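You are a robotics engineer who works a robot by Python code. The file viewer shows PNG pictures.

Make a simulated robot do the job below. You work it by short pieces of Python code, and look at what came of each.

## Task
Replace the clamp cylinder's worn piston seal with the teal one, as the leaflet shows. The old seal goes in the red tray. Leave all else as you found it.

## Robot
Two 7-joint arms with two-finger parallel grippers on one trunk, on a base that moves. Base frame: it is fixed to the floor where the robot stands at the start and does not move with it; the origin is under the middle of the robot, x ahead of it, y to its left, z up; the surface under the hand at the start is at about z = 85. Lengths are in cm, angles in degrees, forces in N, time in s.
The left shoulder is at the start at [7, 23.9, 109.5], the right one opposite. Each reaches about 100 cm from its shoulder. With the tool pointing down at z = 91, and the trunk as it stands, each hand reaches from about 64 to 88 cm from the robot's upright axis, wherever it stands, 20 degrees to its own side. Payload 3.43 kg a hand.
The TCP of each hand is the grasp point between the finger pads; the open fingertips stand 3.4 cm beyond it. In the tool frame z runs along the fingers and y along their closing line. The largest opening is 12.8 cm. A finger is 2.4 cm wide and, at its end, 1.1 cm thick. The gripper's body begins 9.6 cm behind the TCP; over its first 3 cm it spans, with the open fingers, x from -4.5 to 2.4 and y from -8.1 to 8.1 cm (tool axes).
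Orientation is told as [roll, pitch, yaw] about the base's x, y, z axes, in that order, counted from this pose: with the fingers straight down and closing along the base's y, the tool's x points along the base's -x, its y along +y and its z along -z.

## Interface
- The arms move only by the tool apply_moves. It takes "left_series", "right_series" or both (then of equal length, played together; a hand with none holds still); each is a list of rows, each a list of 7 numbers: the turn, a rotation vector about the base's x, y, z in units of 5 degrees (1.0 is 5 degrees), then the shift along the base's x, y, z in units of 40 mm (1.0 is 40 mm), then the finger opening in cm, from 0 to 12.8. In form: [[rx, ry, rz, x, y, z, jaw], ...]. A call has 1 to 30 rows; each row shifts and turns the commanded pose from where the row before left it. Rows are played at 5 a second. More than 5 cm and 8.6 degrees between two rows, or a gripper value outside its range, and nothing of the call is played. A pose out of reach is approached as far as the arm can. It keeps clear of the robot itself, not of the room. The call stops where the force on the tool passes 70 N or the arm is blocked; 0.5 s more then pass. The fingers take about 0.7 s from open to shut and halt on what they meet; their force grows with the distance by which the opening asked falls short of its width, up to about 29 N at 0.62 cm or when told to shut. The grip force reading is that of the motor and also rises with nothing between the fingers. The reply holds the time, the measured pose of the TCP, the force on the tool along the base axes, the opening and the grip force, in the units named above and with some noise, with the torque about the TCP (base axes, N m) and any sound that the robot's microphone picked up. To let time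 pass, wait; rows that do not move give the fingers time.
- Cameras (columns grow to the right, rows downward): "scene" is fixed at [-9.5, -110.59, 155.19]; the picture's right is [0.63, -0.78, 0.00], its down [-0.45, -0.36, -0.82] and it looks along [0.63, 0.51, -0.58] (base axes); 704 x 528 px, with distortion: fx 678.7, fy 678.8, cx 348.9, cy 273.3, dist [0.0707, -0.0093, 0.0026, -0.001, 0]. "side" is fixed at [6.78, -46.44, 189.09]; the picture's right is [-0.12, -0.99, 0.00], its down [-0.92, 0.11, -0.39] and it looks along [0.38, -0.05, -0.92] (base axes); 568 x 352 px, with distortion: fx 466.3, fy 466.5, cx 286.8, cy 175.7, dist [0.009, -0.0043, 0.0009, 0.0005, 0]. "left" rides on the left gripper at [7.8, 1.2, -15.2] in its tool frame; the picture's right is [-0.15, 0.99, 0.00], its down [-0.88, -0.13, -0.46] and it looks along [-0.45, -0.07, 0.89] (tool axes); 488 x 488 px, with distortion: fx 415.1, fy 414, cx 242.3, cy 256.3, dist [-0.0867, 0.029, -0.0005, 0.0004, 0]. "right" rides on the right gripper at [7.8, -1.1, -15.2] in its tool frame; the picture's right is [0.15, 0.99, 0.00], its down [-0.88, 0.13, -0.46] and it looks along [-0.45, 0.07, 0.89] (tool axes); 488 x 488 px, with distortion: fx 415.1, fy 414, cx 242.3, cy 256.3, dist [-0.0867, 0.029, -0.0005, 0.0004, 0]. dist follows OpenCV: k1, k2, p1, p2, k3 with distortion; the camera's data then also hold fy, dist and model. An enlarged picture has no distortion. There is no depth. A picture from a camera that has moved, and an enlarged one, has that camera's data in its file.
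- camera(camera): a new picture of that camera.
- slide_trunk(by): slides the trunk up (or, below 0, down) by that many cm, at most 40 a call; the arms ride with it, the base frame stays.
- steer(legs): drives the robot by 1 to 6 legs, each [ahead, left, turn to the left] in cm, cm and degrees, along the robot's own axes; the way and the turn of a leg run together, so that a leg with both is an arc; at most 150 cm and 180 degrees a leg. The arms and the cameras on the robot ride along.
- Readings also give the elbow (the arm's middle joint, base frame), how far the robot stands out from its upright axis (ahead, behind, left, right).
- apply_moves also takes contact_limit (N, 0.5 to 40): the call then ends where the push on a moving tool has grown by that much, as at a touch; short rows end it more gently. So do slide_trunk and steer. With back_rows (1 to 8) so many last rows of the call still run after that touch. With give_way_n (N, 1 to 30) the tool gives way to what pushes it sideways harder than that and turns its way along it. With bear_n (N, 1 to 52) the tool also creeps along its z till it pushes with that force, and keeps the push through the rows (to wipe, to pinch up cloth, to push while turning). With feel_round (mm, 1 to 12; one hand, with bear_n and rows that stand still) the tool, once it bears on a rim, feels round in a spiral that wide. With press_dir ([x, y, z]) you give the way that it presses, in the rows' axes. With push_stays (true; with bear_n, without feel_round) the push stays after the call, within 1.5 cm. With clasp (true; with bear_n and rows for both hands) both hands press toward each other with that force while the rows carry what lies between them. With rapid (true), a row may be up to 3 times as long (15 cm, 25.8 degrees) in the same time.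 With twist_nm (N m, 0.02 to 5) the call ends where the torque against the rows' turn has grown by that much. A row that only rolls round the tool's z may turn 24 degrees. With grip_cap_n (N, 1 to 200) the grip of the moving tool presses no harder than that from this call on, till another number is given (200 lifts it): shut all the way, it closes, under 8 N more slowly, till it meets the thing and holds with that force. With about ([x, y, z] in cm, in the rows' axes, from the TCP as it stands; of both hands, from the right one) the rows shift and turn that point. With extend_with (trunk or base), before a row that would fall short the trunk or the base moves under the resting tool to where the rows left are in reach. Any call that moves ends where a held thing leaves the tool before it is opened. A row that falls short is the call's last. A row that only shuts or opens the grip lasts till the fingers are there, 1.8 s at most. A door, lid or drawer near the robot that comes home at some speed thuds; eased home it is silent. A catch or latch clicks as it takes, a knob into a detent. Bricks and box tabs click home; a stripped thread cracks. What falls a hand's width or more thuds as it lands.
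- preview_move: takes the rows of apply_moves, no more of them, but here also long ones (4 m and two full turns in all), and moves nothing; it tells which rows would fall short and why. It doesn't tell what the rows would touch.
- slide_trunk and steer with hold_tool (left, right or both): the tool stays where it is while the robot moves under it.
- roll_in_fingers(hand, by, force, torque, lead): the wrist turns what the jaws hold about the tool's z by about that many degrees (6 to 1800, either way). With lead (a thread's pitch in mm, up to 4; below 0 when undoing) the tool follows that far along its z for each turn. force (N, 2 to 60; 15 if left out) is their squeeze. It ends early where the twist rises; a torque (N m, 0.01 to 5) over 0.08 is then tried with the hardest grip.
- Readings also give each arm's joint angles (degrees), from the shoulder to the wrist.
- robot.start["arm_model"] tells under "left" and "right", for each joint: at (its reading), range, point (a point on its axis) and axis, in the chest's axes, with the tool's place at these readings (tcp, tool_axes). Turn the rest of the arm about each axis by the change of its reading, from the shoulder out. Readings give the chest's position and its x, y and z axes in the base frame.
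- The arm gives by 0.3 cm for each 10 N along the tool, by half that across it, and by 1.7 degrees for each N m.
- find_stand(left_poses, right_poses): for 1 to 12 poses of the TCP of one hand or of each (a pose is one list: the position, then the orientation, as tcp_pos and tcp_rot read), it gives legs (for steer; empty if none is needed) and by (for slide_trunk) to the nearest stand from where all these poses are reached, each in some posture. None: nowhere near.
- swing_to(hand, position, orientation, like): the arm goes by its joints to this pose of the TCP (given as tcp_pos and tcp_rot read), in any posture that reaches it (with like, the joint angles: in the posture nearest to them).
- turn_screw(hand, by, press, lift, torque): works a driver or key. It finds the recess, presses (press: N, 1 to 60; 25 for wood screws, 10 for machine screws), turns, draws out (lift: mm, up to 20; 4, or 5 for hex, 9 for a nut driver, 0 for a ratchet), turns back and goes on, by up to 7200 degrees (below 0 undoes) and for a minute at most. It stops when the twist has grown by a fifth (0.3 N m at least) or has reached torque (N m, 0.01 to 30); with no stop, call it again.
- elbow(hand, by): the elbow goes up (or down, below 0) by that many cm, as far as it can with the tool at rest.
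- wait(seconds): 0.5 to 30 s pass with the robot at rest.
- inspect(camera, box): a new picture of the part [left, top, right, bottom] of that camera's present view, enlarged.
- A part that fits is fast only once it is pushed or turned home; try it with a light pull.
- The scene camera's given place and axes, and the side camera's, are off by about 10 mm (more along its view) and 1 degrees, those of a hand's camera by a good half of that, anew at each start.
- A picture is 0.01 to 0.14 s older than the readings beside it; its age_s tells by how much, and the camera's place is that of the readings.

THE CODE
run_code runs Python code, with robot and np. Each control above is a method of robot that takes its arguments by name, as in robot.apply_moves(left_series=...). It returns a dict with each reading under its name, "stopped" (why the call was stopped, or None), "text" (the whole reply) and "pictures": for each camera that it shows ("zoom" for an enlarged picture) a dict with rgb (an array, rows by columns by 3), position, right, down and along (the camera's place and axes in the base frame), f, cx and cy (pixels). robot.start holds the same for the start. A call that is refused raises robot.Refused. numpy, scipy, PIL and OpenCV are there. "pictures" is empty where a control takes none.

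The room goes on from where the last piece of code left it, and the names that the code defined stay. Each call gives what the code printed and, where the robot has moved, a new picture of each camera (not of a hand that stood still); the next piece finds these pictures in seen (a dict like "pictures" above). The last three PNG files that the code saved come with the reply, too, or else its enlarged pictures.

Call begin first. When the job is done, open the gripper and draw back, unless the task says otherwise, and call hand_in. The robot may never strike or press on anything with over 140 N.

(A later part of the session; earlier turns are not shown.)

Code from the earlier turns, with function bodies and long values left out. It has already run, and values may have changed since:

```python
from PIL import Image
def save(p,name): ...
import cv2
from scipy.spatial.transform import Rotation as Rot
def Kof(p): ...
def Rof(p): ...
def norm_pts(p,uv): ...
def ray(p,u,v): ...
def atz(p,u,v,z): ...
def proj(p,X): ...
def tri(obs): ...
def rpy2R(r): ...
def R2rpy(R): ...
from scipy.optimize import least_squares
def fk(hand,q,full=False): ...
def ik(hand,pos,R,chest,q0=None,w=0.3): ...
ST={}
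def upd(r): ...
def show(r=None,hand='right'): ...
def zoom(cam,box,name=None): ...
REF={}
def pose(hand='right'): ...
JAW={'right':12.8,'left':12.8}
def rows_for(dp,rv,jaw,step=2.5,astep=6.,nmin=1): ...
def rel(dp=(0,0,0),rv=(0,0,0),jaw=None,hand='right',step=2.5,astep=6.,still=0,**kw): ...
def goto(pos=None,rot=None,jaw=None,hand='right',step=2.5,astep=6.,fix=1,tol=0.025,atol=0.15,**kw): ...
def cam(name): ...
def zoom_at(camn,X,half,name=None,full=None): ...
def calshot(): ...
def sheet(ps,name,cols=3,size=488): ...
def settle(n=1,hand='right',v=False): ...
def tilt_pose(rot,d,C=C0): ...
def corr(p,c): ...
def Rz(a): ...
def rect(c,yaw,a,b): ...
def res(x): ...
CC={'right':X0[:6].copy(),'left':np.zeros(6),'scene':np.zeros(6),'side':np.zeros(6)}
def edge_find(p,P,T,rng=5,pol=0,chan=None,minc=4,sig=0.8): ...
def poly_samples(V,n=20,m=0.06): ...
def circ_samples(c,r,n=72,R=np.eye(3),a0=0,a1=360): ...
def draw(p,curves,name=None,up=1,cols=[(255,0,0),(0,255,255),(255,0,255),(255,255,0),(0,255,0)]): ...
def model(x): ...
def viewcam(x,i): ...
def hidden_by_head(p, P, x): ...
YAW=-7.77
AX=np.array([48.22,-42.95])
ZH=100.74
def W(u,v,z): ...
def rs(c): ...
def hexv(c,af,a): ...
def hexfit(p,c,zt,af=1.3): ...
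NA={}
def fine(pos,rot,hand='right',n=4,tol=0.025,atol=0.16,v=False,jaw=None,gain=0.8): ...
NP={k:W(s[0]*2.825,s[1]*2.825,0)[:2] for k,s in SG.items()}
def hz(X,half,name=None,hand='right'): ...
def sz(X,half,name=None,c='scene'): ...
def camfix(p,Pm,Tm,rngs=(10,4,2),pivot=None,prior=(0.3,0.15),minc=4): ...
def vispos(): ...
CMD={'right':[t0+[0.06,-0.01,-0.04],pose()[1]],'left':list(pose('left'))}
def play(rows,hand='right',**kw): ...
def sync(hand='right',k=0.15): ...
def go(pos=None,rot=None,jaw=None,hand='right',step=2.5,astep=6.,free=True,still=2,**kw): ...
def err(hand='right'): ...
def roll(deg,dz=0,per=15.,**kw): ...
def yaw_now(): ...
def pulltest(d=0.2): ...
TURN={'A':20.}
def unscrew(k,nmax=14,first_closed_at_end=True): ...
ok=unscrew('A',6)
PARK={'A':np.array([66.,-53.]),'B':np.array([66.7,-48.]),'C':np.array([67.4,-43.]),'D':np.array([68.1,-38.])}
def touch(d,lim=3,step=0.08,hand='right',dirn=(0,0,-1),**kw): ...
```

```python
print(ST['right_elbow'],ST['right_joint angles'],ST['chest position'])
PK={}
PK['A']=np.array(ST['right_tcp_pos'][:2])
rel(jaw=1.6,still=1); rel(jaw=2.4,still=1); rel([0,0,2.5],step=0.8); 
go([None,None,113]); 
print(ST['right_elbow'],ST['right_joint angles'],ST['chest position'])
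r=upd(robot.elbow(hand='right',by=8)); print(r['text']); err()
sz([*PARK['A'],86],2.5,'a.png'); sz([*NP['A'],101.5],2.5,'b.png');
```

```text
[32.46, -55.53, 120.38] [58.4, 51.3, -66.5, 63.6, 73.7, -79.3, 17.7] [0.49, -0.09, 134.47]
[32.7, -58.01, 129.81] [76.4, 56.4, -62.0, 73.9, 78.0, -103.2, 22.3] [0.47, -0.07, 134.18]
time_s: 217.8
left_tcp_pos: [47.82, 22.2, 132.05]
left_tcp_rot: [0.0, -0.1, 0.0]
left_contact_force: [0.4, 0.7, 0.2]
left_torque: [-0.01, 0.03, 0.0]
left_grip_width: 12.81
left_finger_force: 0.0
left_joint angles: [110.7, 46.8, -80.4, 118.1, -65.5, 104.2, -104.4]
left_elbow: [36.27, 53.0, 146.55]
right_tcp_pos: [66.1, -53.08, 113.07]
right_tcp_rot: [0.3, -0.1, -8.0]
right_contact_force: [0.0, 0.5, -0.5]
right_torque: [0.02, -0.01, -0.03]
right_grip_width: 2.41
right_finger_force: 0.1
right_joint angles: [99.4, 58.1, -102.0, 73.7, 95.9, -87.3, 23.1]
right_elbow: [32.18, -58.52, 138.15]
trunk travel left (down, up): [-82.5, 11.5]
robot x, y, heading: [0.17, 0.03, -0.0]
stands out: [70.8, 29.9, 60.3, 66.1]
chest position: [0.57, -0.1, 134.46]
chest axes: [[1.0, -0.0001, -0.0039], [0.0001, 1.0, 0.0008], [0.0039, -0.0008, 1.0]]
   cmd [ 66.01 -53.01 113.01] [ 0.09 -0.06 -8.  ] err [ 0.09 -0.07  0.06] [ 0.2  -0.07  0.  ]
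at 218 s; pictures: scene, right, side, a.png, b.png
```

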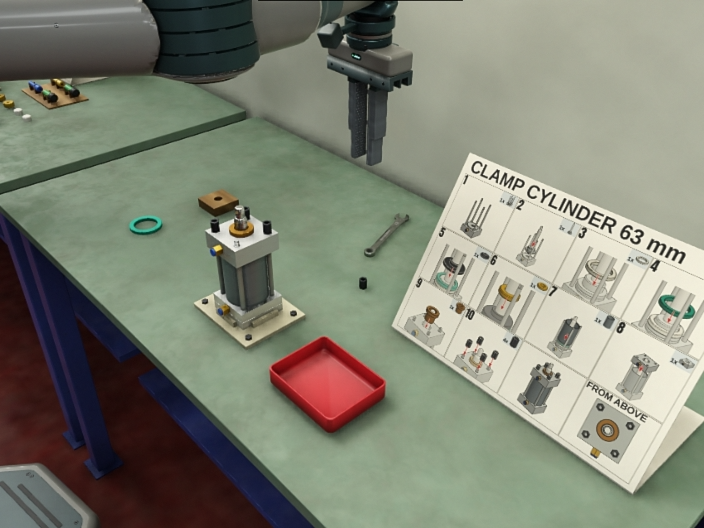

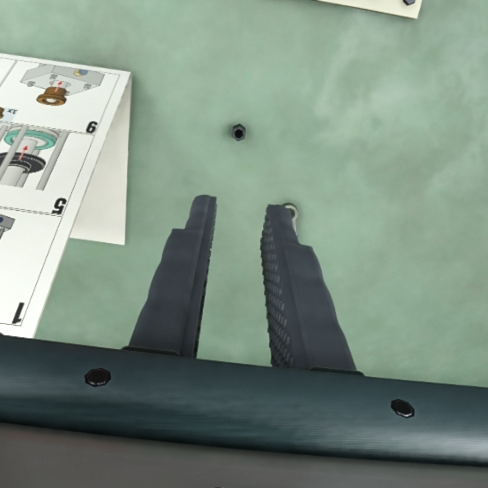

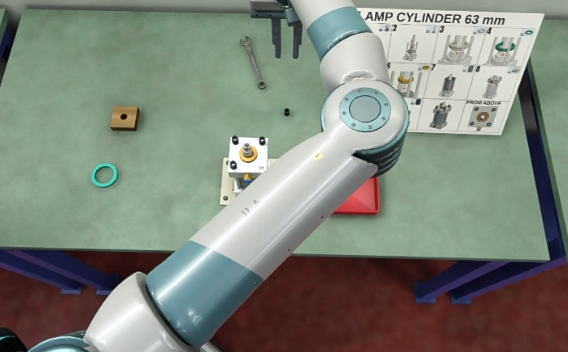

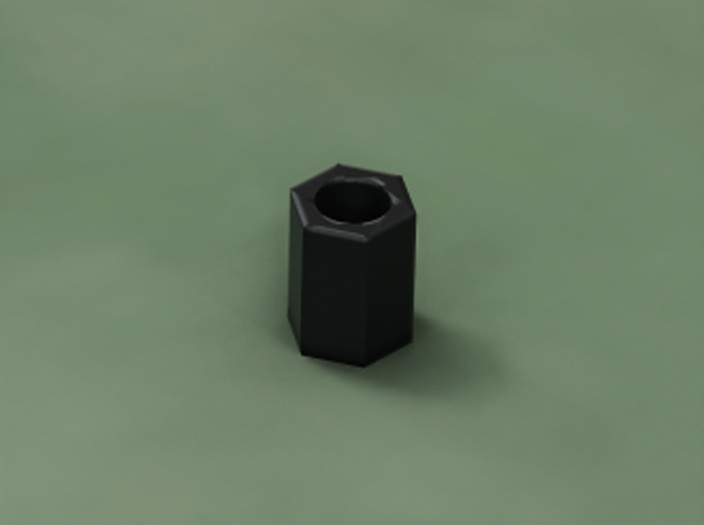

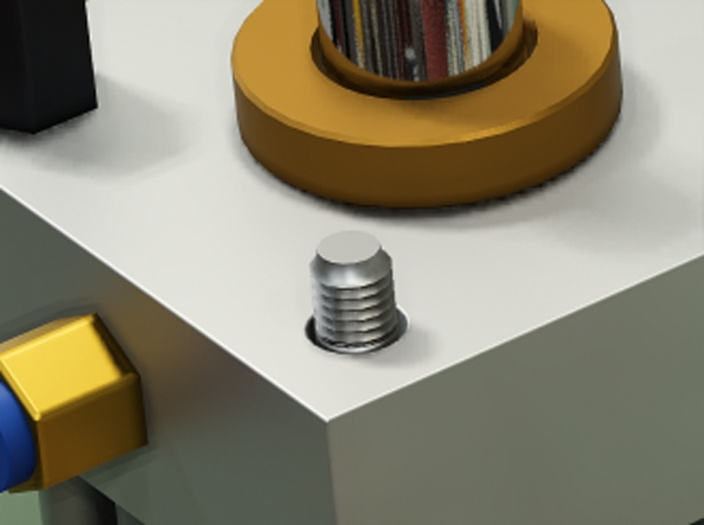

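```python
def unscrew(k,nmax=11):
    y0=-68+(NA[k]-22 if abs(NA[k]-22)>3 else 0)
    go([None,None,max(112,CMD['right'][0][2])]); go([*NP[k],112],[0,0,y0],jaw=2.1,astep=8); go([*NP[k],106.6]); err()
    r=go([*NP[k],104.95],step=0.4,contact_limit=5)
    if r['stopped']: return False
    TURN[k]=0
    for i in range(nmax):
        if i:
            rel(jaw=2.1,still=1); roll(-180); sync(k=0.5); go([*NP[k],104.95+0.125*TURN[k]/360],[0,0,y0],still=1)
        rel(jaw=0,still=3); w0=ST['right_grip_width']
        r=roll(180,0.0625,twist_nm=0.4); TURN[k]+=180
        print(TURN[k],'w',w0,ST['right_grip_width'],'F',ST['right_contact_force'],'T',ST['right_torque'],end='')
        if r['stopped'] or abs(ST['right_grip_width']-1.25)>0.1: return False
        f=pulltest()
        if f>-2.2:
            f=pulltest()
            if f>-2.2: print('FREE'); return True
            rel([0,0,-0.2],still=1)
        rel([0,0,-0.2],still=1)
    return False
ok=unscrew('C'); print(ok); show(); err(); print(ST['right_elbow'])
sz([*NP['C'],102.],2.6,'a.png'); hz([*NP['C'],102.5],2.6,'b.png');
```

```text
cmd [ 51.42 -40.54 106.62] [ -0.    -0.05 -67.97] err [ 0.1  -0.04  0.14] [-0.08  0.07  0.07]
180 w 1.21 1.21 F [2.3, 1.0, 0.8] T [0.01, -0.04, 0.01]   pull: F 0.8 -> -4.4, z 105.11 -> 105.14
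360 w 1.21 1.21 F [1.4, 1.1, -1.4] T [0.02, -0.03, -0.01]   pull: F -1.4 -> -6.6, z 105.16 -> 105.16
540 w 1.21 1.21 F [1.3, 3.0, 1.0] T [0.01, -0.03, 0.02]   pull: F 1.0 -> -5.0, z 105.11 -> 105.11
720 w 1.18 1.18 F [3.8, -2.0, -0.2] T [0.0, -0.02, 0.01]   pull: F -0.2 -> -4.4, z 105.28 -> 105.28
900 w 1.21 1.21 F [0.2, 2.1, 1.1] T [-0.01, -0.04, -0.01]   pull: F 1.1 -> -3.8, z 105.42 -> 105.42
1080 w 1.2 1.2 F [1.6, 2.1, 0.3] T [-0.05, -0.07, -0.02]   pull: F 0.3 -> -2.4, z 105.34 -> 105.37
1260 w 1.22 1.22 F [4.5, -2.0, 0.3] T [-0.05, -0.05, -0.02]   pull: F 0.3 -> -3.4, z 105.49 -> 105.51
1440 w 1.24 1.24 F [3.5, -0.7, -1.7] T [-0.02, -0.08, -0.02]   pull: F -1.7 -> -3.9, z 105.54 -> 105.55
1620 w 1.22 1.22 F [1.6, -3.8, 0.7] T [-0.14, -0.05, -0.02]   pull: F 0.7 -> -0.3, z 105.62 -> 105.67
   pull: F -0.3 -> 0.5, z 105.67 -> 106.08
FREE
True
r t 317.3 pos [51.49, -40.45, 106.08] rot [0.3, -0.1, 112.0] F [0.7, 0.6, 0.5] T [0.0, 0.02, -0.02] w 1.22 gf 29.1 stop None []
   cmd [ 51.39 -40.55 105.93] [  0.01   0.   112.01] err [0.1  0.1  0.15] [-0.01  0.3  -0.01]
[26.12, -62.36, 135.51]
at 317 s; pictures: scene, right, side, a.png, b.png
```

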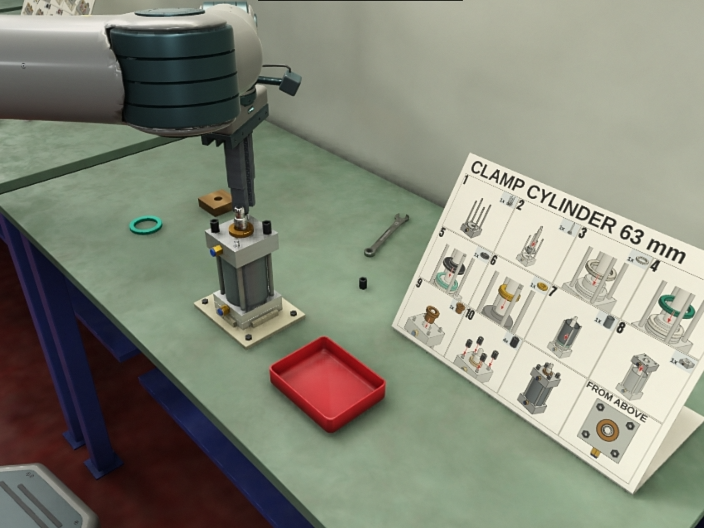

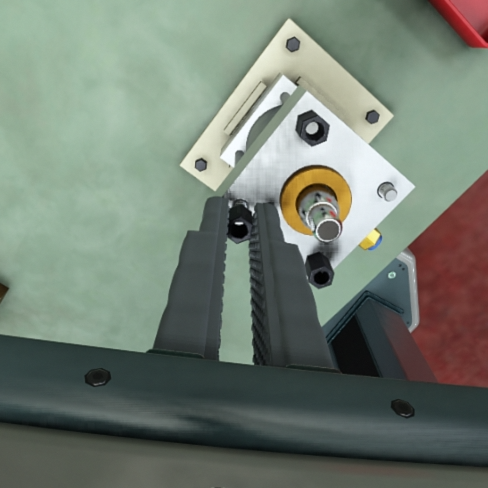

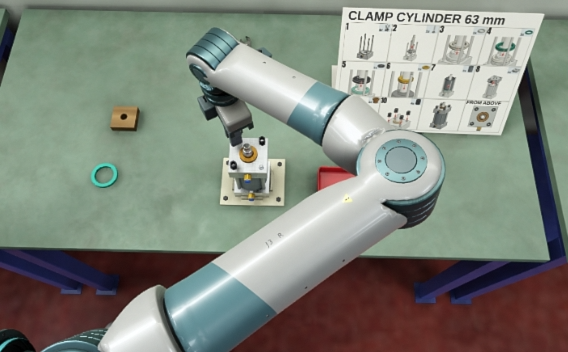

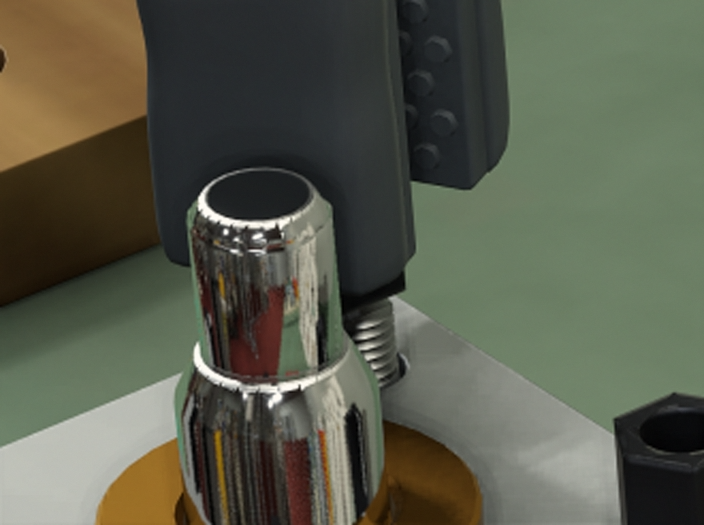

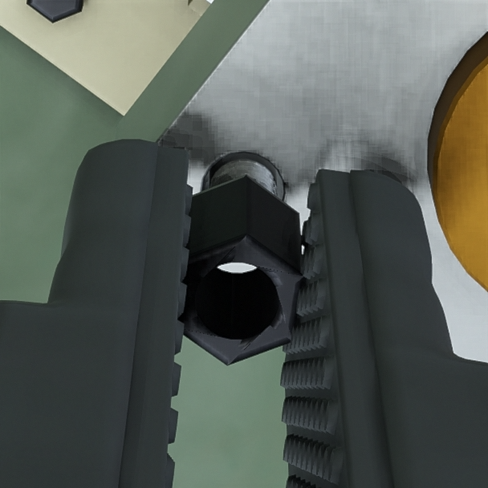

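```python
def elbow_up(zmin=137):
    e=ST['right_elbow'][2]
    if e<zmin-1.5: upd(robot.elbow(hand='right',by=float(zmin-e)))
def parknut(k):
    rel([0,0,1.5],step=0.5,still=1); go([None,None,113])
    go([*PARK[k],113],[0,0,-8],astep=8); elbow_up()
    go([*PARK[k],90.3]); err(); print(ST['right_elbow'])
    r=touch(1.4); show()
    if not r['stopped'] or abs(ST['right_grip_width']-1.22)>0.1: return False
    PK[k]=np.array(ST['right_tcp_pos'][:2])
    rel(jaw=1.6,still=1); rel(jaw=2.4,still=1); rel([0,0,2.5],step=0.8); go([None,None,113]); return True
ok=parknut('C')
if ok: ok=unscrew('B')
print(ok); show(); err(); print(ST['right_elbow'])
sz([*NP['B'],102.],2.6,'a.png'); sz([67,-46,86],6,'b.png');
```

```text
cmd [ 67.4  -42.99  90.32] [-0.04 -0.1  -8.06] err [-0.03  0.04  0.13] [-0.18 -0.18 -0.14]
[38.07, -53.28, 128.99]
STOPPED: stopped in row 18 (right hand): the force on the tool changed by as much as was asked; the commanded pose now lies on the row's line, as far along as the tool got
r t 330.3 pos [67.46, -42.74, 89.23] rot [-0.1, -0.3, -8.1] F [0.9, -0.3, 1.2] T [0.01, -0.05, -0.01] w 1.22 gf 29.0 stop stopped in row 18 (right hand): the force on the tool changed by as much as was asked; the commanded pose now lies on the row's line, as far along as the tool got []
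   cmd [ 45.79 -39.78 106.6 ] [ -0.    -0.04 -62.03] err [-0.06 -0.04  0.01] [-0.05 -0.03 -0.07]
180 w 1.27 1.22 F [0.8, -1.7, -0.1] T [-0.03, 0.0, -0.03]   pull: F -0.1 -> -5.7, z 104.95 -> 104.95
360 w 1.19 1.19 F [4.0, -2.9, -1.7] T [-0.02, -0.08, -0.01]   pull: F -1.7 -> -6.0, z 105.08 -> 105.08
540 w 1.24 1.24 F [3.5, -1.4, -0.6] T [-0.13, -0.14, -0.03]   pull: F -0.6 -> -4.7, z 105.27 -> 105.27
720 w 1.24 1.24 F [2.7, 0.4, 0.2] T [0.0, 0.01, -0.01]   pull: F 0.2 -> -2.2, z 105.30 -> 105.30
900 w 1.22 1.22 F [4.1, -3.1, 0.6] T [-0.2, -0.19, -0.03]   pull: F 0.6 -> -4.5, z 105.50 -> 105.51
1080 w 1.21 1.21 F [0.6, -1.5, -2.8] T [-0.02, -0.05, -0.01]   pull: F -2.8 -> -5.4, z 105.37 -> 105.37
1260 w 1.21 1.21 F [1.7, -1.6, -1.6] T [-0.06, -0.05, -0.02]   pull: F -1.6 -> -5.0, z 105.32 -> 105.32
1440 w 1.23 1.23 F [1.2, 0.5, 0.1] T [-0.02, -0.05, 0.01]   pull: F 0.1 -> 0.0, z 105.61 -> 105.86
   pull: F 0.0 -> 0.0, z 105.86 -> 106.02
FREE
True
r t 423.7 pos [45.91, -39.67, 106.02] rot [0.1, 0.0, 118.0] F [0.1, 0.0, 0.0] T [-0.01, 0.01, 0.0] w 1.23 gf 29.0 stop None []
   cmd [ 45.79 -39.77 105.84] [ -0.01   0.   117.99] err [0.12 0.1  0.18] [-0.05  0.1   0.01]
[22.22, -63.74, 133.19]
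at 424 s; pictures: scene, right, side, a.png, b.png
```

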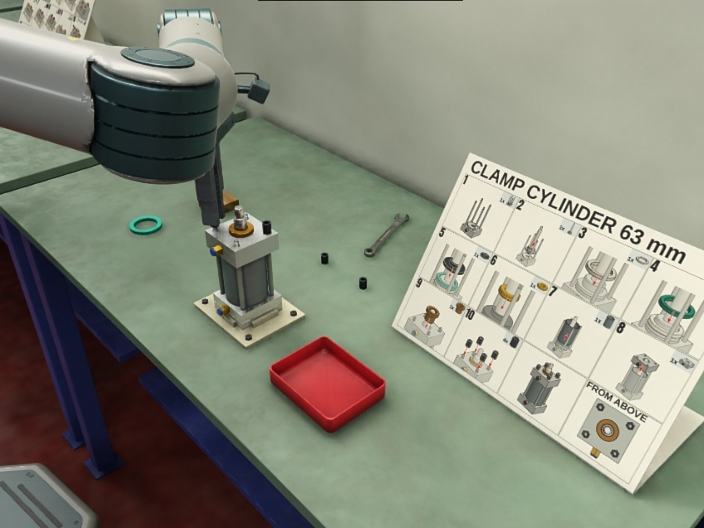

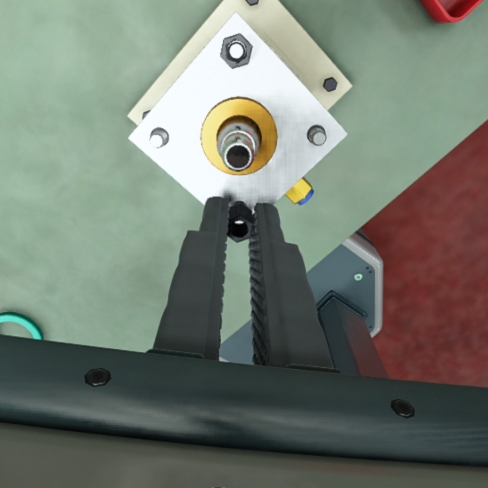

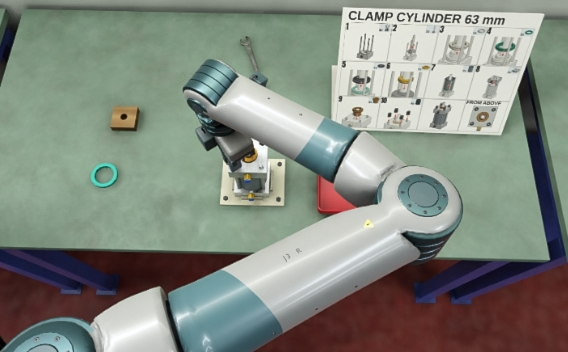

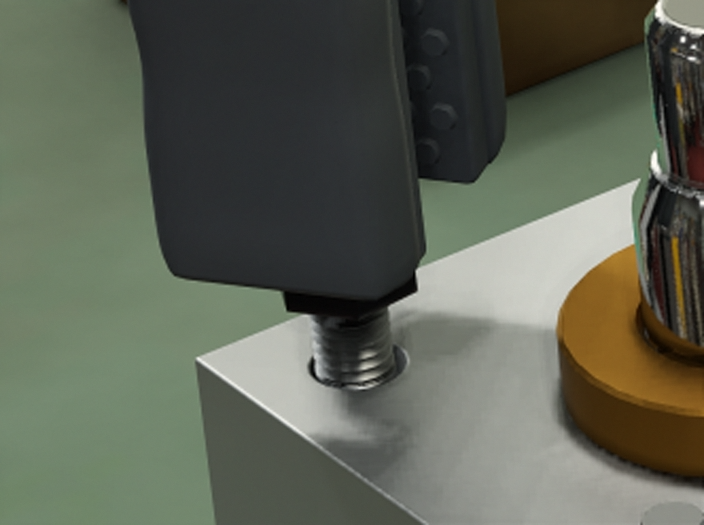

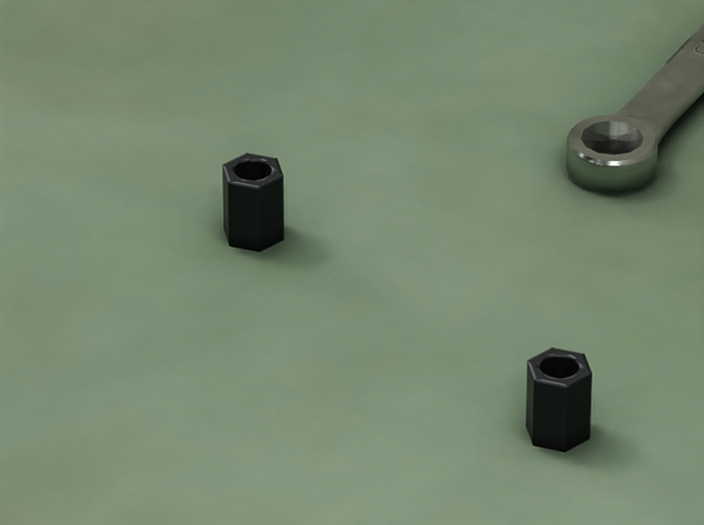

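```python
ok=parknut('B')
if ok: ok=unscrew('D')
print(ok); show(); err(); print(ST['right_elbow'])
sz([*NP['D'],102.],2.6,'a.png');
```

```text
cmd [ 66.71 -47.98  90.31] [ 0.03 -0.   -7.94] err [0.06 0.1  0.07] [ 0.24 -0.23  0.24]
[34.04, -54.64, 122.63]
STOPPED: stopped in row 18 (right hand): the force on the tool changed by as much as was asked; the commanded pose now lies on the row's line, as far along as the tool got
r t 437.9 pos [66.83, -47.84, 89.23] rot [0.2, 0.0, -7.9] F [-0.2, -0.2, 0.9] T [-0.01, 0.03, 0.04] w 1.23 gf 28.4 stop stopped in row 18 (right hand): the force on the tool changed by as much as was asked; the commanded pose now lies on the row's line, as far along as the tool got []
   cmd [ 50.63 -46.14 106.6 ] [ -0.02   0.01 -67.98] err [-0.03 -0.08 -0.  ] [0.05 0.11 0.09]
180 w 1.21 1.21 F [0.0, -1.6, 0.0] T [-0.03, -0.01, 0.02]   pull: F 0.0 -> -2.3, z 104.99 -> 104.99
360 w 1.24 1.24 F [3.5, -0.9, 0.0] T [-0.01, 0.0, -0.01]   pull: F 0.0 -> -5.0, z 105.04 -> 105.04
540 w 1.23 1.23 F [2.0, -3.3, -1.3] T [-0.02, -0.03, -0.02]   pull: F -1.3 -> -6.4, z 105.16 -> 105.16
720 w 1.21 1.21 F [1.8, -4.2, 0.0] T [-0.06, 0.04, -0.03]   pull: F 0.0 -> -5.5, z 105.20 -> 105.21
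900 w 1.22 1.22 F [1.5, -3.7, -0.8] T [0.02, -0.03, 0.0]   pull: F -0.8 -> -4.6, z 105.32 -> 105.34
1080 w 1.26 1.26 F [0.3, -1.4, -0.8] T [-0.05, -0.03, -0.06]   pull: F -0.8 -> -1.6, z 105.32 -> 105.32
   pull: F -1.6 -> -7.9, z 105.32 -> 105.33
1260 w 1.23 1.23 F [2.0, -3.5, -1.3] T [-0.06, -0.05, -0.02]   pull: F -1.3 -> -6.2, z 105.43 -> 105.45
1440 w 1.22 1.22 F [-1.3, -2.4, -0.3] T [-0.03, -0.07, 0.0]   pull: F -0.3 -> -5.4, z 105.46 -> 105.46
1620 w 1.23 1.23 F [-0.9, -0.2, 0.4] T [0.0, 0.02, 0.02]   pull: F 0.4 -> -0.3, z 105.59 -> 105.80
   pull: F -0.3 -> 0.2, z 105.80 -> 105.89
FREE
True
r t 544.1 pos [50.82, -46.08, 105.89] rot [0.1, -0.2, 111.9] F [-0.4, 0.1, 0.2] T [0.01, -0.01, 0.0] w 1.23 gf 29.0 stop None []
   cmd [ 50.65 -46.14 105.93] [  0.     0.01 111.99] err [ 0.17  0.06 -0.04] [ 0.16  0.17 -0.08]
[21.44, -63.99, 128.4]
at 544 s; pictures: scene, right, side, a.png
```

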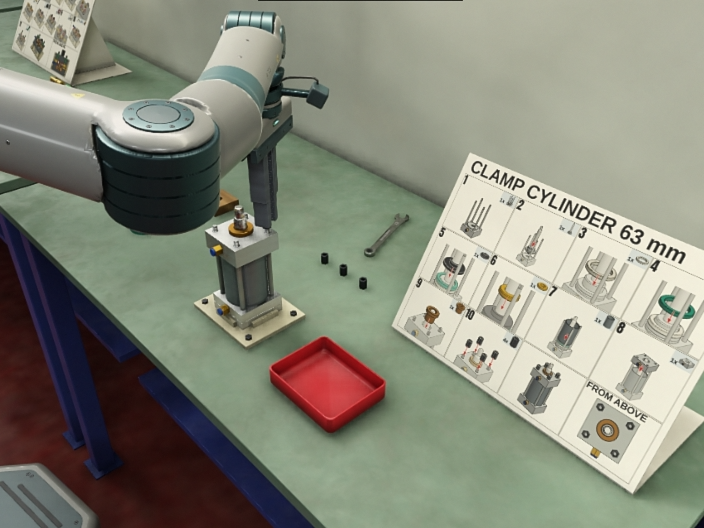

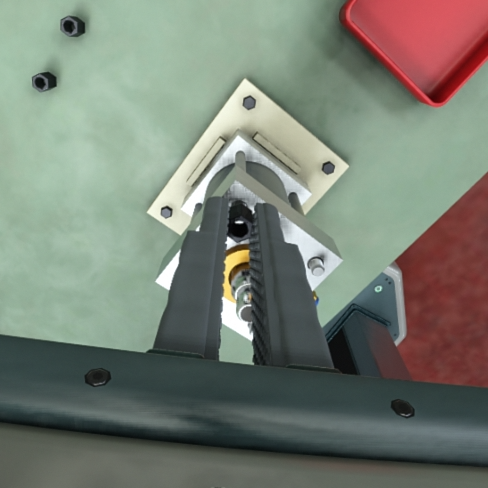

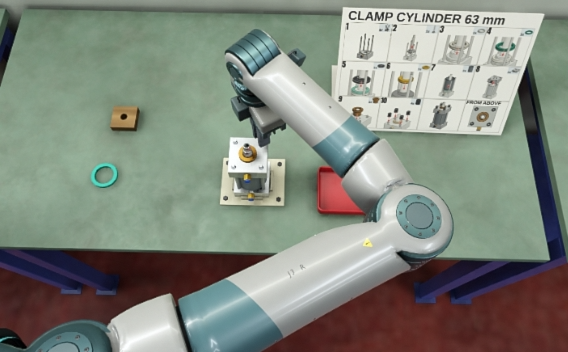

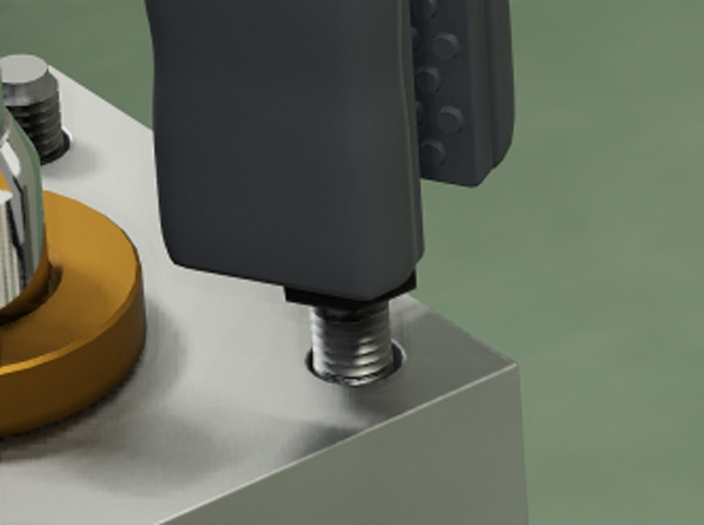

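```python
ok=parknut('D'); print(ok,PK)
go([*AX,112],[0,0,-8],jaw=5.0); err()
v,d,q=vispos(); print(v,d)
save(q,'a.png')
sz([*AX,102.],5,'b.png'); sz([*AX,102.],5,'c.png',c='side');
```

```text
cmd [ 68.08 -38.    90.33] [ 0.01 -0.1  -8.01] err [-0.13  0.03  0.14] [-0.15 -0.28  0.01]
[38.73, -51.73, 126.02]
STOPPED: stopped in row 18 (right hand): the force on the tool changed by as much as was asked; the commanded pose now lies on the row's line, as far along as the tool got
r t 558.3 pos [68.0, -38.01, 89.27] rot [0.0, -0.3, -8.0] F [0.9, 0.4, 1.9] T [0.01, 0.02, 0.01] w 1.23 gf 28.6 stop stopped in row 18 (right hand): the force on the tool changed by as much as was asked; the commanded pose now lies on the row's line, as far along as the tool got []
True {'A': array([ 66.21, -53.11]), 'C': array([ 67.46, -42.74]), 'B': array([ 66.83, -47.84]), 'D': array([ 68.  , -38.01])}
   cmd [ 48.21 -42.95 111.98] [ 0.    0.   -8.01] err [-0.08  0.02 -0.09] [-0.   -0.   -0.08]
[ 48.16 -42.98 111.98] [ 0.03 -0.05  0.09  0.23 -0.11 -0.11]
at 567 s; pictures: scene, right, side, a.png, b.png, c.png
```

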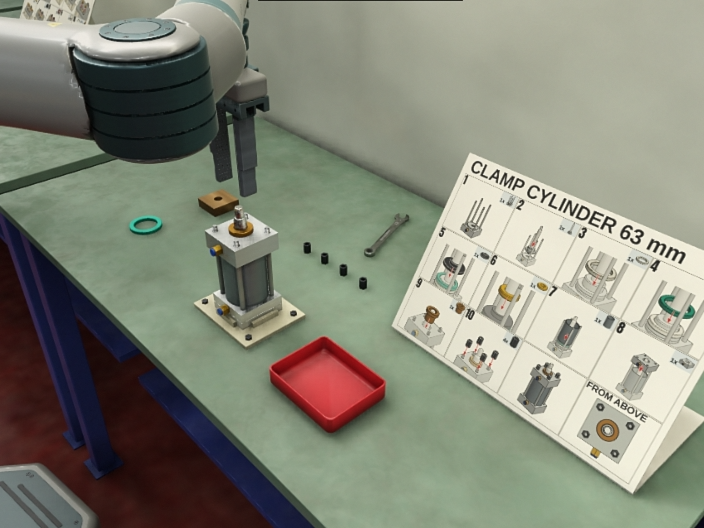

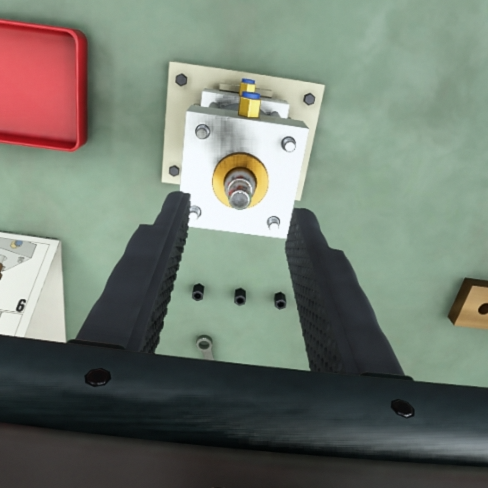

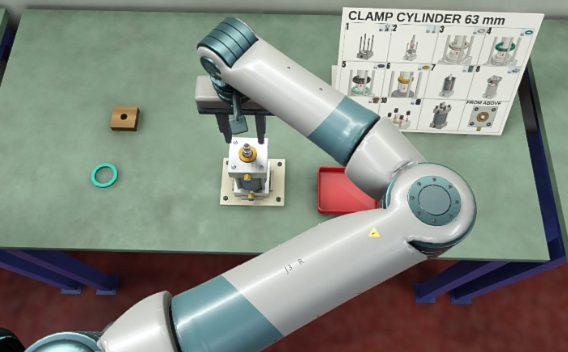

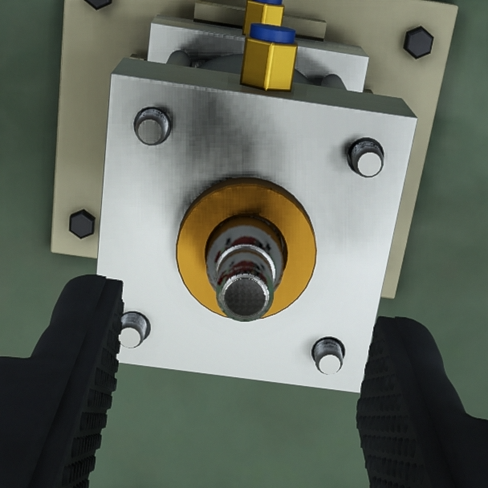

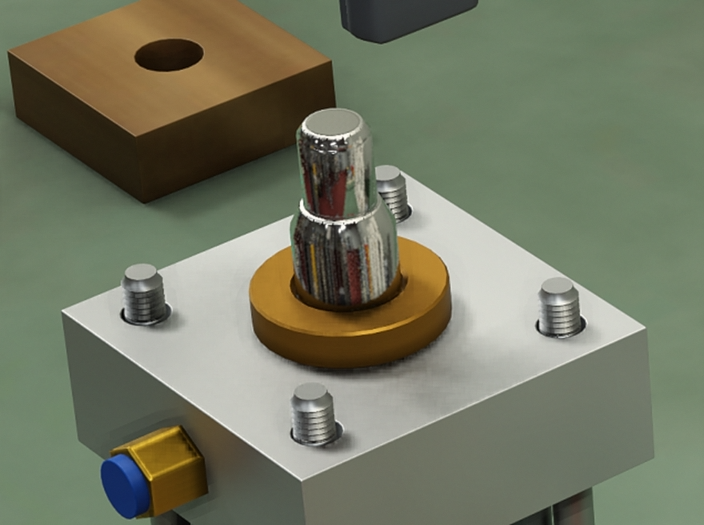

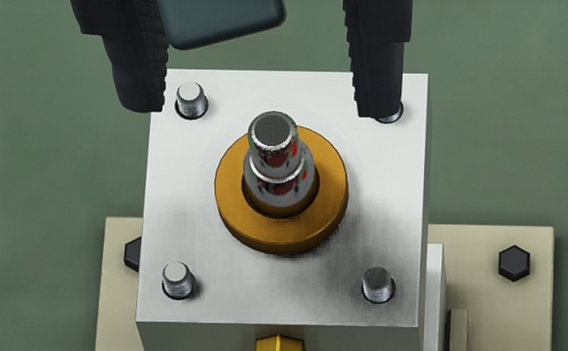

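```python
def Rtool(z,x):
    z=np.array(z,float);z/=np.linalg.norm(z);x=np.array(x,float);x-=z*(x@z);x/=np.linalg.norm(x);return np.c_[x,np.cross(z,x),z]
chest=np.array(ST['chest position'])
CAMT={'left':np.array([7.8,1.2,-15.2]),'right':np.array([7.8,-1.1,-15.2])}
cands=[]
for side in(1,-1):
    # camera on far(+x) or near side of the tool
    look=Rz(YAW)@np.array([0,-1.,0]); z=Rz(side*20)@look
    R=Rtool(z,[side,0,0]); camp=W(0,45,99); P=camp-R@CAMT['left']
    for q0 in(ST['left_joint angles'],[70,45,-60,90,0,40,0],[70,45,-60,90,-120,40,100],[70,45,-60,90,60,-40,0]):
        q,e,mg=ik('left',P,R,chest,q0=q0)
        pts=fk('left',q,True)[2]+chest
        print(side,P,R2rpy(R),q.round(0),round(e,2),round(mg),pts[3],pts[5])
    cands.append((P,R))
```

```text
1 [ 49.9  -14.87  97.8 ] [  90.      0.   -167.77] [ 100.   13. -110.  116. -164.   24. -172.] 36.01 0 [ 49.12  30.86 141.09] [ 46.17  -0.91 129.86]
1 [ 49.9  -14.87  97.8 ] [  90.      0.   -167.77] [ 29.  22. -66.  99. -60.  14.   5.] 0.0 45 [28.11 37.49 99.69] [44.91  8.2  97.81]
1 [ 49.9  -14.87  97.8 ] [  90.      0.   -167.77] [ 29.  22. -66.  99. -60.  14.   5.] 0.0 45 [28.11 37.49 99.69] [44.91  8.2  97.81]
1 [ 49.9  -14.87  97.8 ] [  90.      0.   -167.77] [ 29.  22. -66.  99. -60.  14.   5.] 0.0 45 [28.11 37.49 99.69] [44.91  8.2  97.81]
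-1 [ 54.12 -15.45 100.2 ] [-90.     0.   -27.77] [  31.  -10.  -14.   64.  -90.  100. -172.] 1.75 0 [ 31.86  15.9  100.54] [ 64.13   5.79 101.55]
-1 [ 54.12 -15.45 100.2 ] [-90.     0.   -27.77] [  31.  -10.  -14.   64.  -90.  100. -172.] 1.75 0 [ 31.86  15.9  100.54] [ 64.13   5.79 101.55]
-1 [ 54.12 -15.45 100.2 ] [-90.     0.   -27.77] [  69.    8. -114.   59.   11.   66.  144.] 0.0 28 [ 46.86  27.17 118.56] [ 65.12   5.43 100.19]
-1 [ 54.12 -15.45 100.2 ] [-90.     0.   -27.77] [ 41.   3. -46.  59. 120. -82.  -1.] 0.0 26 [ 37.01  23.91 103.82] [ 65.11   5.44 100.2 ]
at 567 s; pictures: none, as the robot has not moved
```

```python
LP,LR=cands[0]; LP=LP+[0,0,1]
Phi=LP+[0,10,17]
q,e,mg=ik('left',Phi,LR,chest,q0=[29,22,-66,99,-60,14,5]); print(q,e,mg)
r=upd(robot.swing_to(hand='left',position=list(map(float,Phi)),orientation=list(map(float,R2rpy(LR))),like=list(map(float,q)))); show(hand='left'); print(ST['left_joint angles'],ST['left_elbow'])
CMD['left']=[Phi.copy(),LR.copy()]; err('left')
```

```text
[ 33.94  34.84 -51.45 123.67 -97.76  24.23  61.8 ] 0.0007162445917006503 20.33478691349616
l t 572.0 pos [50.02, -4.89, 115.67] rot [90.1, -0.2, -167.9] F [-0.4, -0.3, -0.6] T [-0.01, -0.01, -0.04] w 12.81 gf 0.0 stop None []
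[66.2, 43.3, -93.6, 124.1, -78.5, -8.2, 53.2] [37.56, 50.92, 121.0]
   cmd [ 49.9   -4.87 115.8 ] [  90.      0.   -167.77] err [ 0.12 -0.02 -0.13] [-0.14  0.17 -0.13]
at 572 s; pictures: scene, left, side
```

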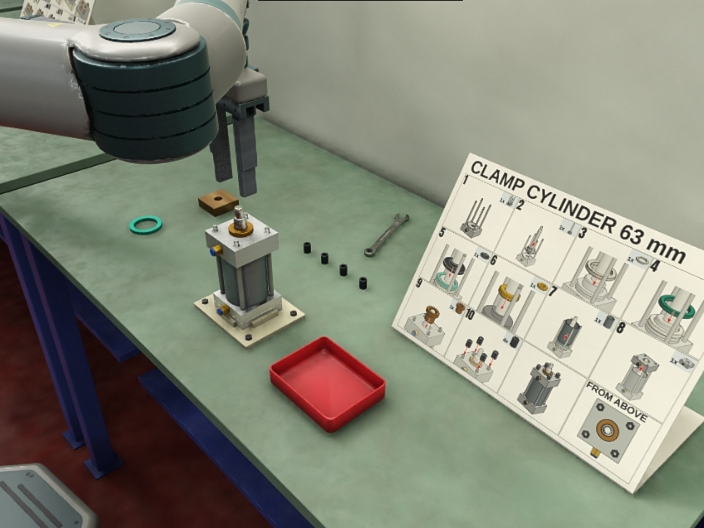

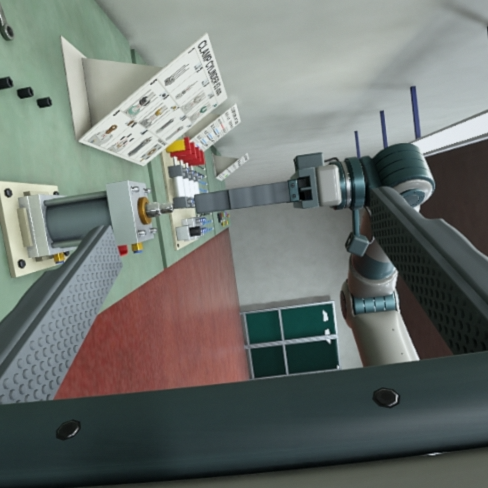

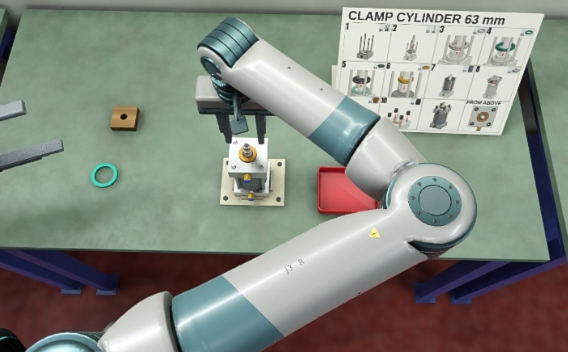

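```python
go(LP+[0,0,5],LR,hand='left'); print(ST['left_joint angles'],ST['left_elbow'])
go(LP,LR,hand='left',contact_limit=8); show(hand='left'); print(ST['left_joint angles'],ST['left_elbow'])
def upright(p):
    "rotate picture by quarter turns so that world z is up; keeps camera model"
    q=dict(p)
    for i in range(4):
        if q['down'][2]<-0.7*np.hypot(q['down'][2],q['right'][2]): break
        Hh,Ww=q['rgb'].shape[:2]
        q=dict(q,rgb=np.ascontiguousarray(np.rot90(q['rgb'])),right=q['down'],down=-np.array(q['right']),cx=q['cy'],cy=Ww-1-q['cx'])
    return q
def lz(X,half,name=None):
    q=upright(hz(X,half,hand='left'))
    if name: save(q,name)
    return q
a=lz([*AX,95],12); b=lz([*AX,101],5.2); c=lz([*AX,89],5.5)
REF['l_all'],REF['l_top'],REF['l_bot']=a,b,c
sheet([a,b,c],'a.png')
```

```text
[56.6, 27.3, -97.8, 107.8, -89.6, -14.3, 54.4] [39.85, 41.05, 112.44]
l t 577.5 pos [50.04, -14.82, 98.83] rot [90.1, -0.3, -167.9] F [-0.2, 0.0, 0.3] T [0.01, 0.0, 0.0] w 12.81 gf 0.1 stop None []
[56.7, 25.2, -104.2, 101.0, -103.0, -21.1, 67.2] [40.13, 39.34, 111.89]
at 577 s; pictures: scene, left, side, a.png
```

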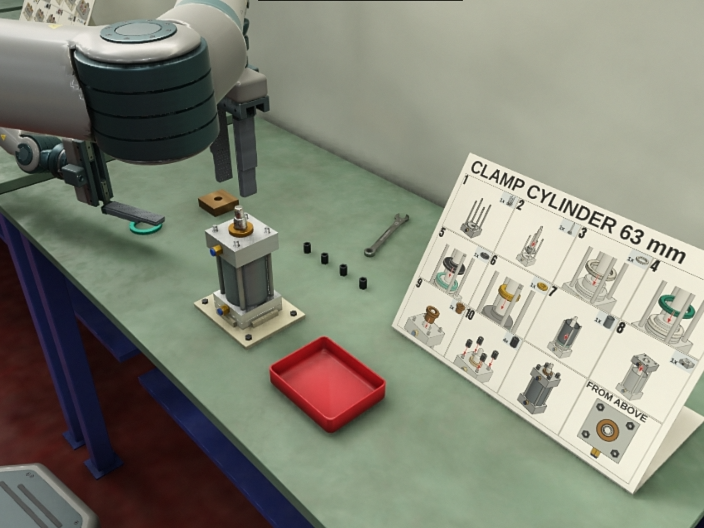

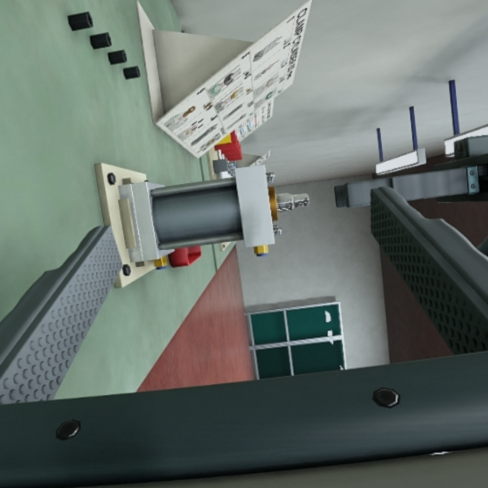

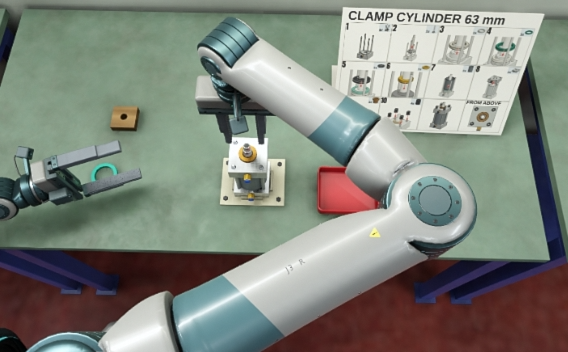

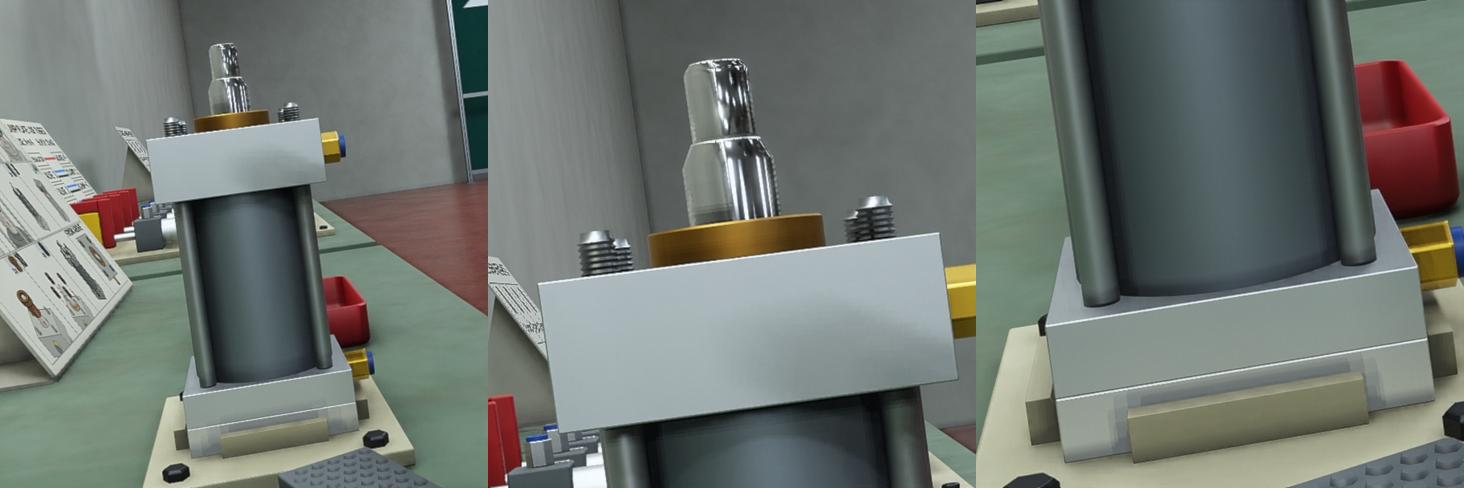

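```python
h=3.975
def rs(x):
    c=x[:6]; zb,zt=x[6],x[7]
    ob=[(b,W(h,h,ZH),(51,283)),(b,W(-h,h,ZH),(450,233)),(b,W(h,h,zb),(69,431)),(b,W(-h,h,zb),(469,380)),(cc,W(h,h,zt),(71,324)),(cc,W(-h,h,zt),(439,266)),(cc,W(h,h,85.8),(88,462)),(cc,W(-h,h,85.8),(459,401)),(cc,W(h,-h,zt),(88,237)),(cc,W(-h,-h,zt),(400,189)),(b,W(0,0,105.0),(229,61))]
    out=[]
    for p,X,uv in ob:
        raw=dict(p)  # undo quarter turn for the mount correction
        R=Rof(p); Rc=LRc
        Rd=Rc@Rot.from_rotvec(np.radians(c[3:])).as_matrix()@Rc.T
        q=dict(p,position=p['position']+Rc@c[:3],right=Rd@p['right'],down=Rd@p['down'],along=Rd@p['along'])
        out+=list(proj(q,X)[0]-uv)
    return np.r_[out,c[:3]/0.5,c[3:]/0.4]
cc=c; LRc=Rof(cam('left'))
s=least_squares(rs,np.r_[np.zeros(6),97.7,88.8]); print(s.x,s.fun)
CC['left']=s.x[:6].copy()
def level(p,X,half,name=None,size=700,grid=True,zs=None):
    "warp to a level virtual camera looking at X; scale is exact in the upright plane through X"
    o=np.array(p['position']); X=np.array(X,float); a=X-o; a[2]=0; D=np.linalg.norm(a); a/=D
    rgt=np.cross(a,[0,0,1.]); g=(np.arange(size)+.5)/size*2*half-half
    Pp=X+g[None,:,None]*rgt+(-g[:,None,None])*np.array([0,0,1.])
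    uv=proj(p,Pp.reshape(-1,3)).reshape(size,size,2).astype(np.float32)
    im=cv2.remap(p['rgb'],uv[...,0],uv[...,1],cv2.INTER_CUBIC)
    if grid:
        k=size/2/half
        for z in np.arange(np.ceil((X[2]-half)*2)/2,X[2]+half,0.5):
            y=int(round(size/2-(z-X[2])*k-.5)); w=16 if z==int(z) else 7
            cv2.line(im,(0,y),(w,y),(255,255,0),1); cv2.line(im,(size-w,y),(size,y),(255,255,0),1)
            if z==int(z): cv2.putText(im,'%d'%z,(18,y+4),0,0.42,(255,255,0),1,cv2.LINE_AA)
        for u in np.arange(-np.floor(half),half,1):
            x=int(round(size/2+u*k-.5)); cv2.line(im,(x,0),(x,14 if u else 30),(255,255,0),1); cv2.line(im,(x,size-(14 if u else 30)),(x,size),(255,255,0),1)
        for z in (zs or []):
            y=int(round(size/2-(z-X[2])*k-.5))
            for x in range(0,size,12): cv2.line(im,(x,y),(x+3,y),(255,0,0),1)
    if name: Image.fromarray(im).save(name)
    return im
def lv(X,half,name=None,hand='left',**kw): return level(hz(X,half*1.15,hand=hand),X,half,name,**kw)
REF['lv_top']=lv([*AX,101],5,'a.png'); REF['lv_bot']=lv([*AX,89],5,'b.png')
```

```text
[ 0.05  0.2  -0.48  0.35  0.03 -0.25 97.79 88.76] [-1.24 -0.41  1.7  -0.53  1.72  0.84  1.42 -1.28 -2.46  0.95  1.55  0.3  -0.28 -0.45 -1.3  -0.74 -0.4  -0.75  1.02 -0.62 -1.84  2.57  0.1   0.4  -0.96  0.87
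  0.08 -0.63]
at 577 s; pictures: a.png, b.png
```

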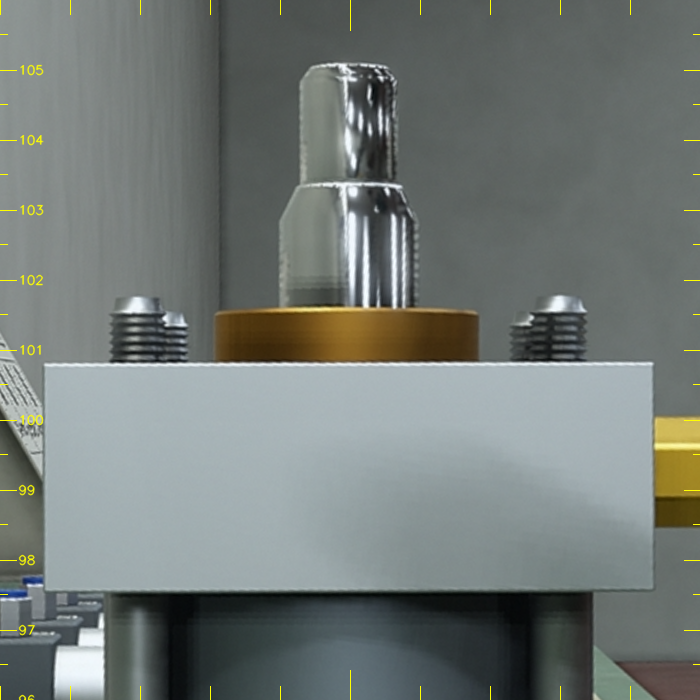

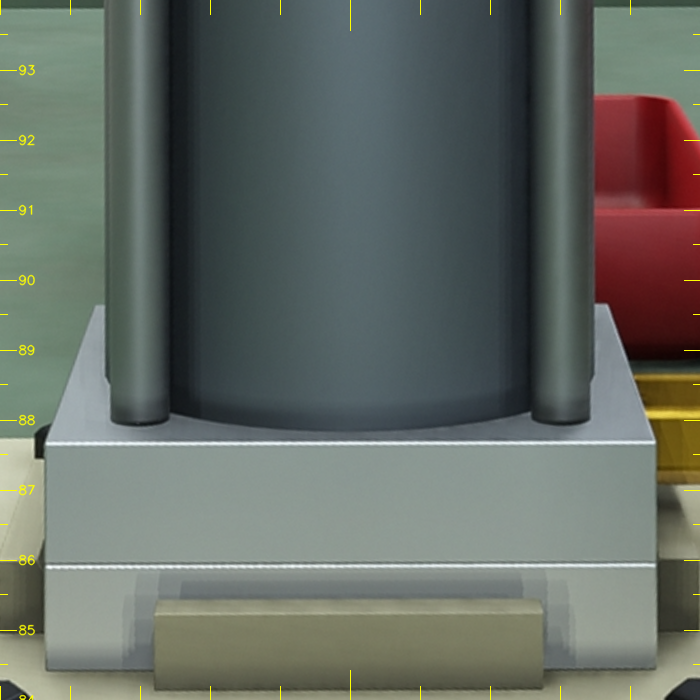

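```python
go([*AX,107],[0,0,YAW],jaw=4.7); err()
r=go([*AX,104.4],step=0.4,contact_limit=4); show()
if not r['stopped']:
    rel(jaw=0,still=5,grip_cap_n=15); show()
    r=touch(0.6,lim=6,dirn=(0,0,1)); settle(1); show()
lv([*AX,102],5,'a.png'); hz([*AX,101.6],4,'b.png');
```

```text
cmd [ 48.23 -42.95 107.  ] [ 0.    0.01 -7.82] err [0.07 0.   0.  ] [ 0.01  0.08 -0.28]
r t 581.0 pos [48.23, -42.91, 104.37] rot [0.0, 0.1, -8.1] F [0.3, -0.1, 0.0] T [-0.01, -0.01, 0.01] w 4.74 gf 0.0 stop None []
r t 582.8 pos [48.23, -42.92, 104.35] rot [0.0, 0.1, -8.1] F [-1.0, 0.8, 0.9] T [0.05, 0.04, -0.01] w 3.76 gf 14.3 stop None []
r t 585.2 pos [48.36, -43.0, 105.0] rot [0.0, 0.1, -8.1] F [-0.7, 1.0, -1.6] T [0.02, 0.04, 0.02] w 3.76 gf 13.5 stop None []
at 585 s; pictures: scene, right, side, a.png, b.png
```

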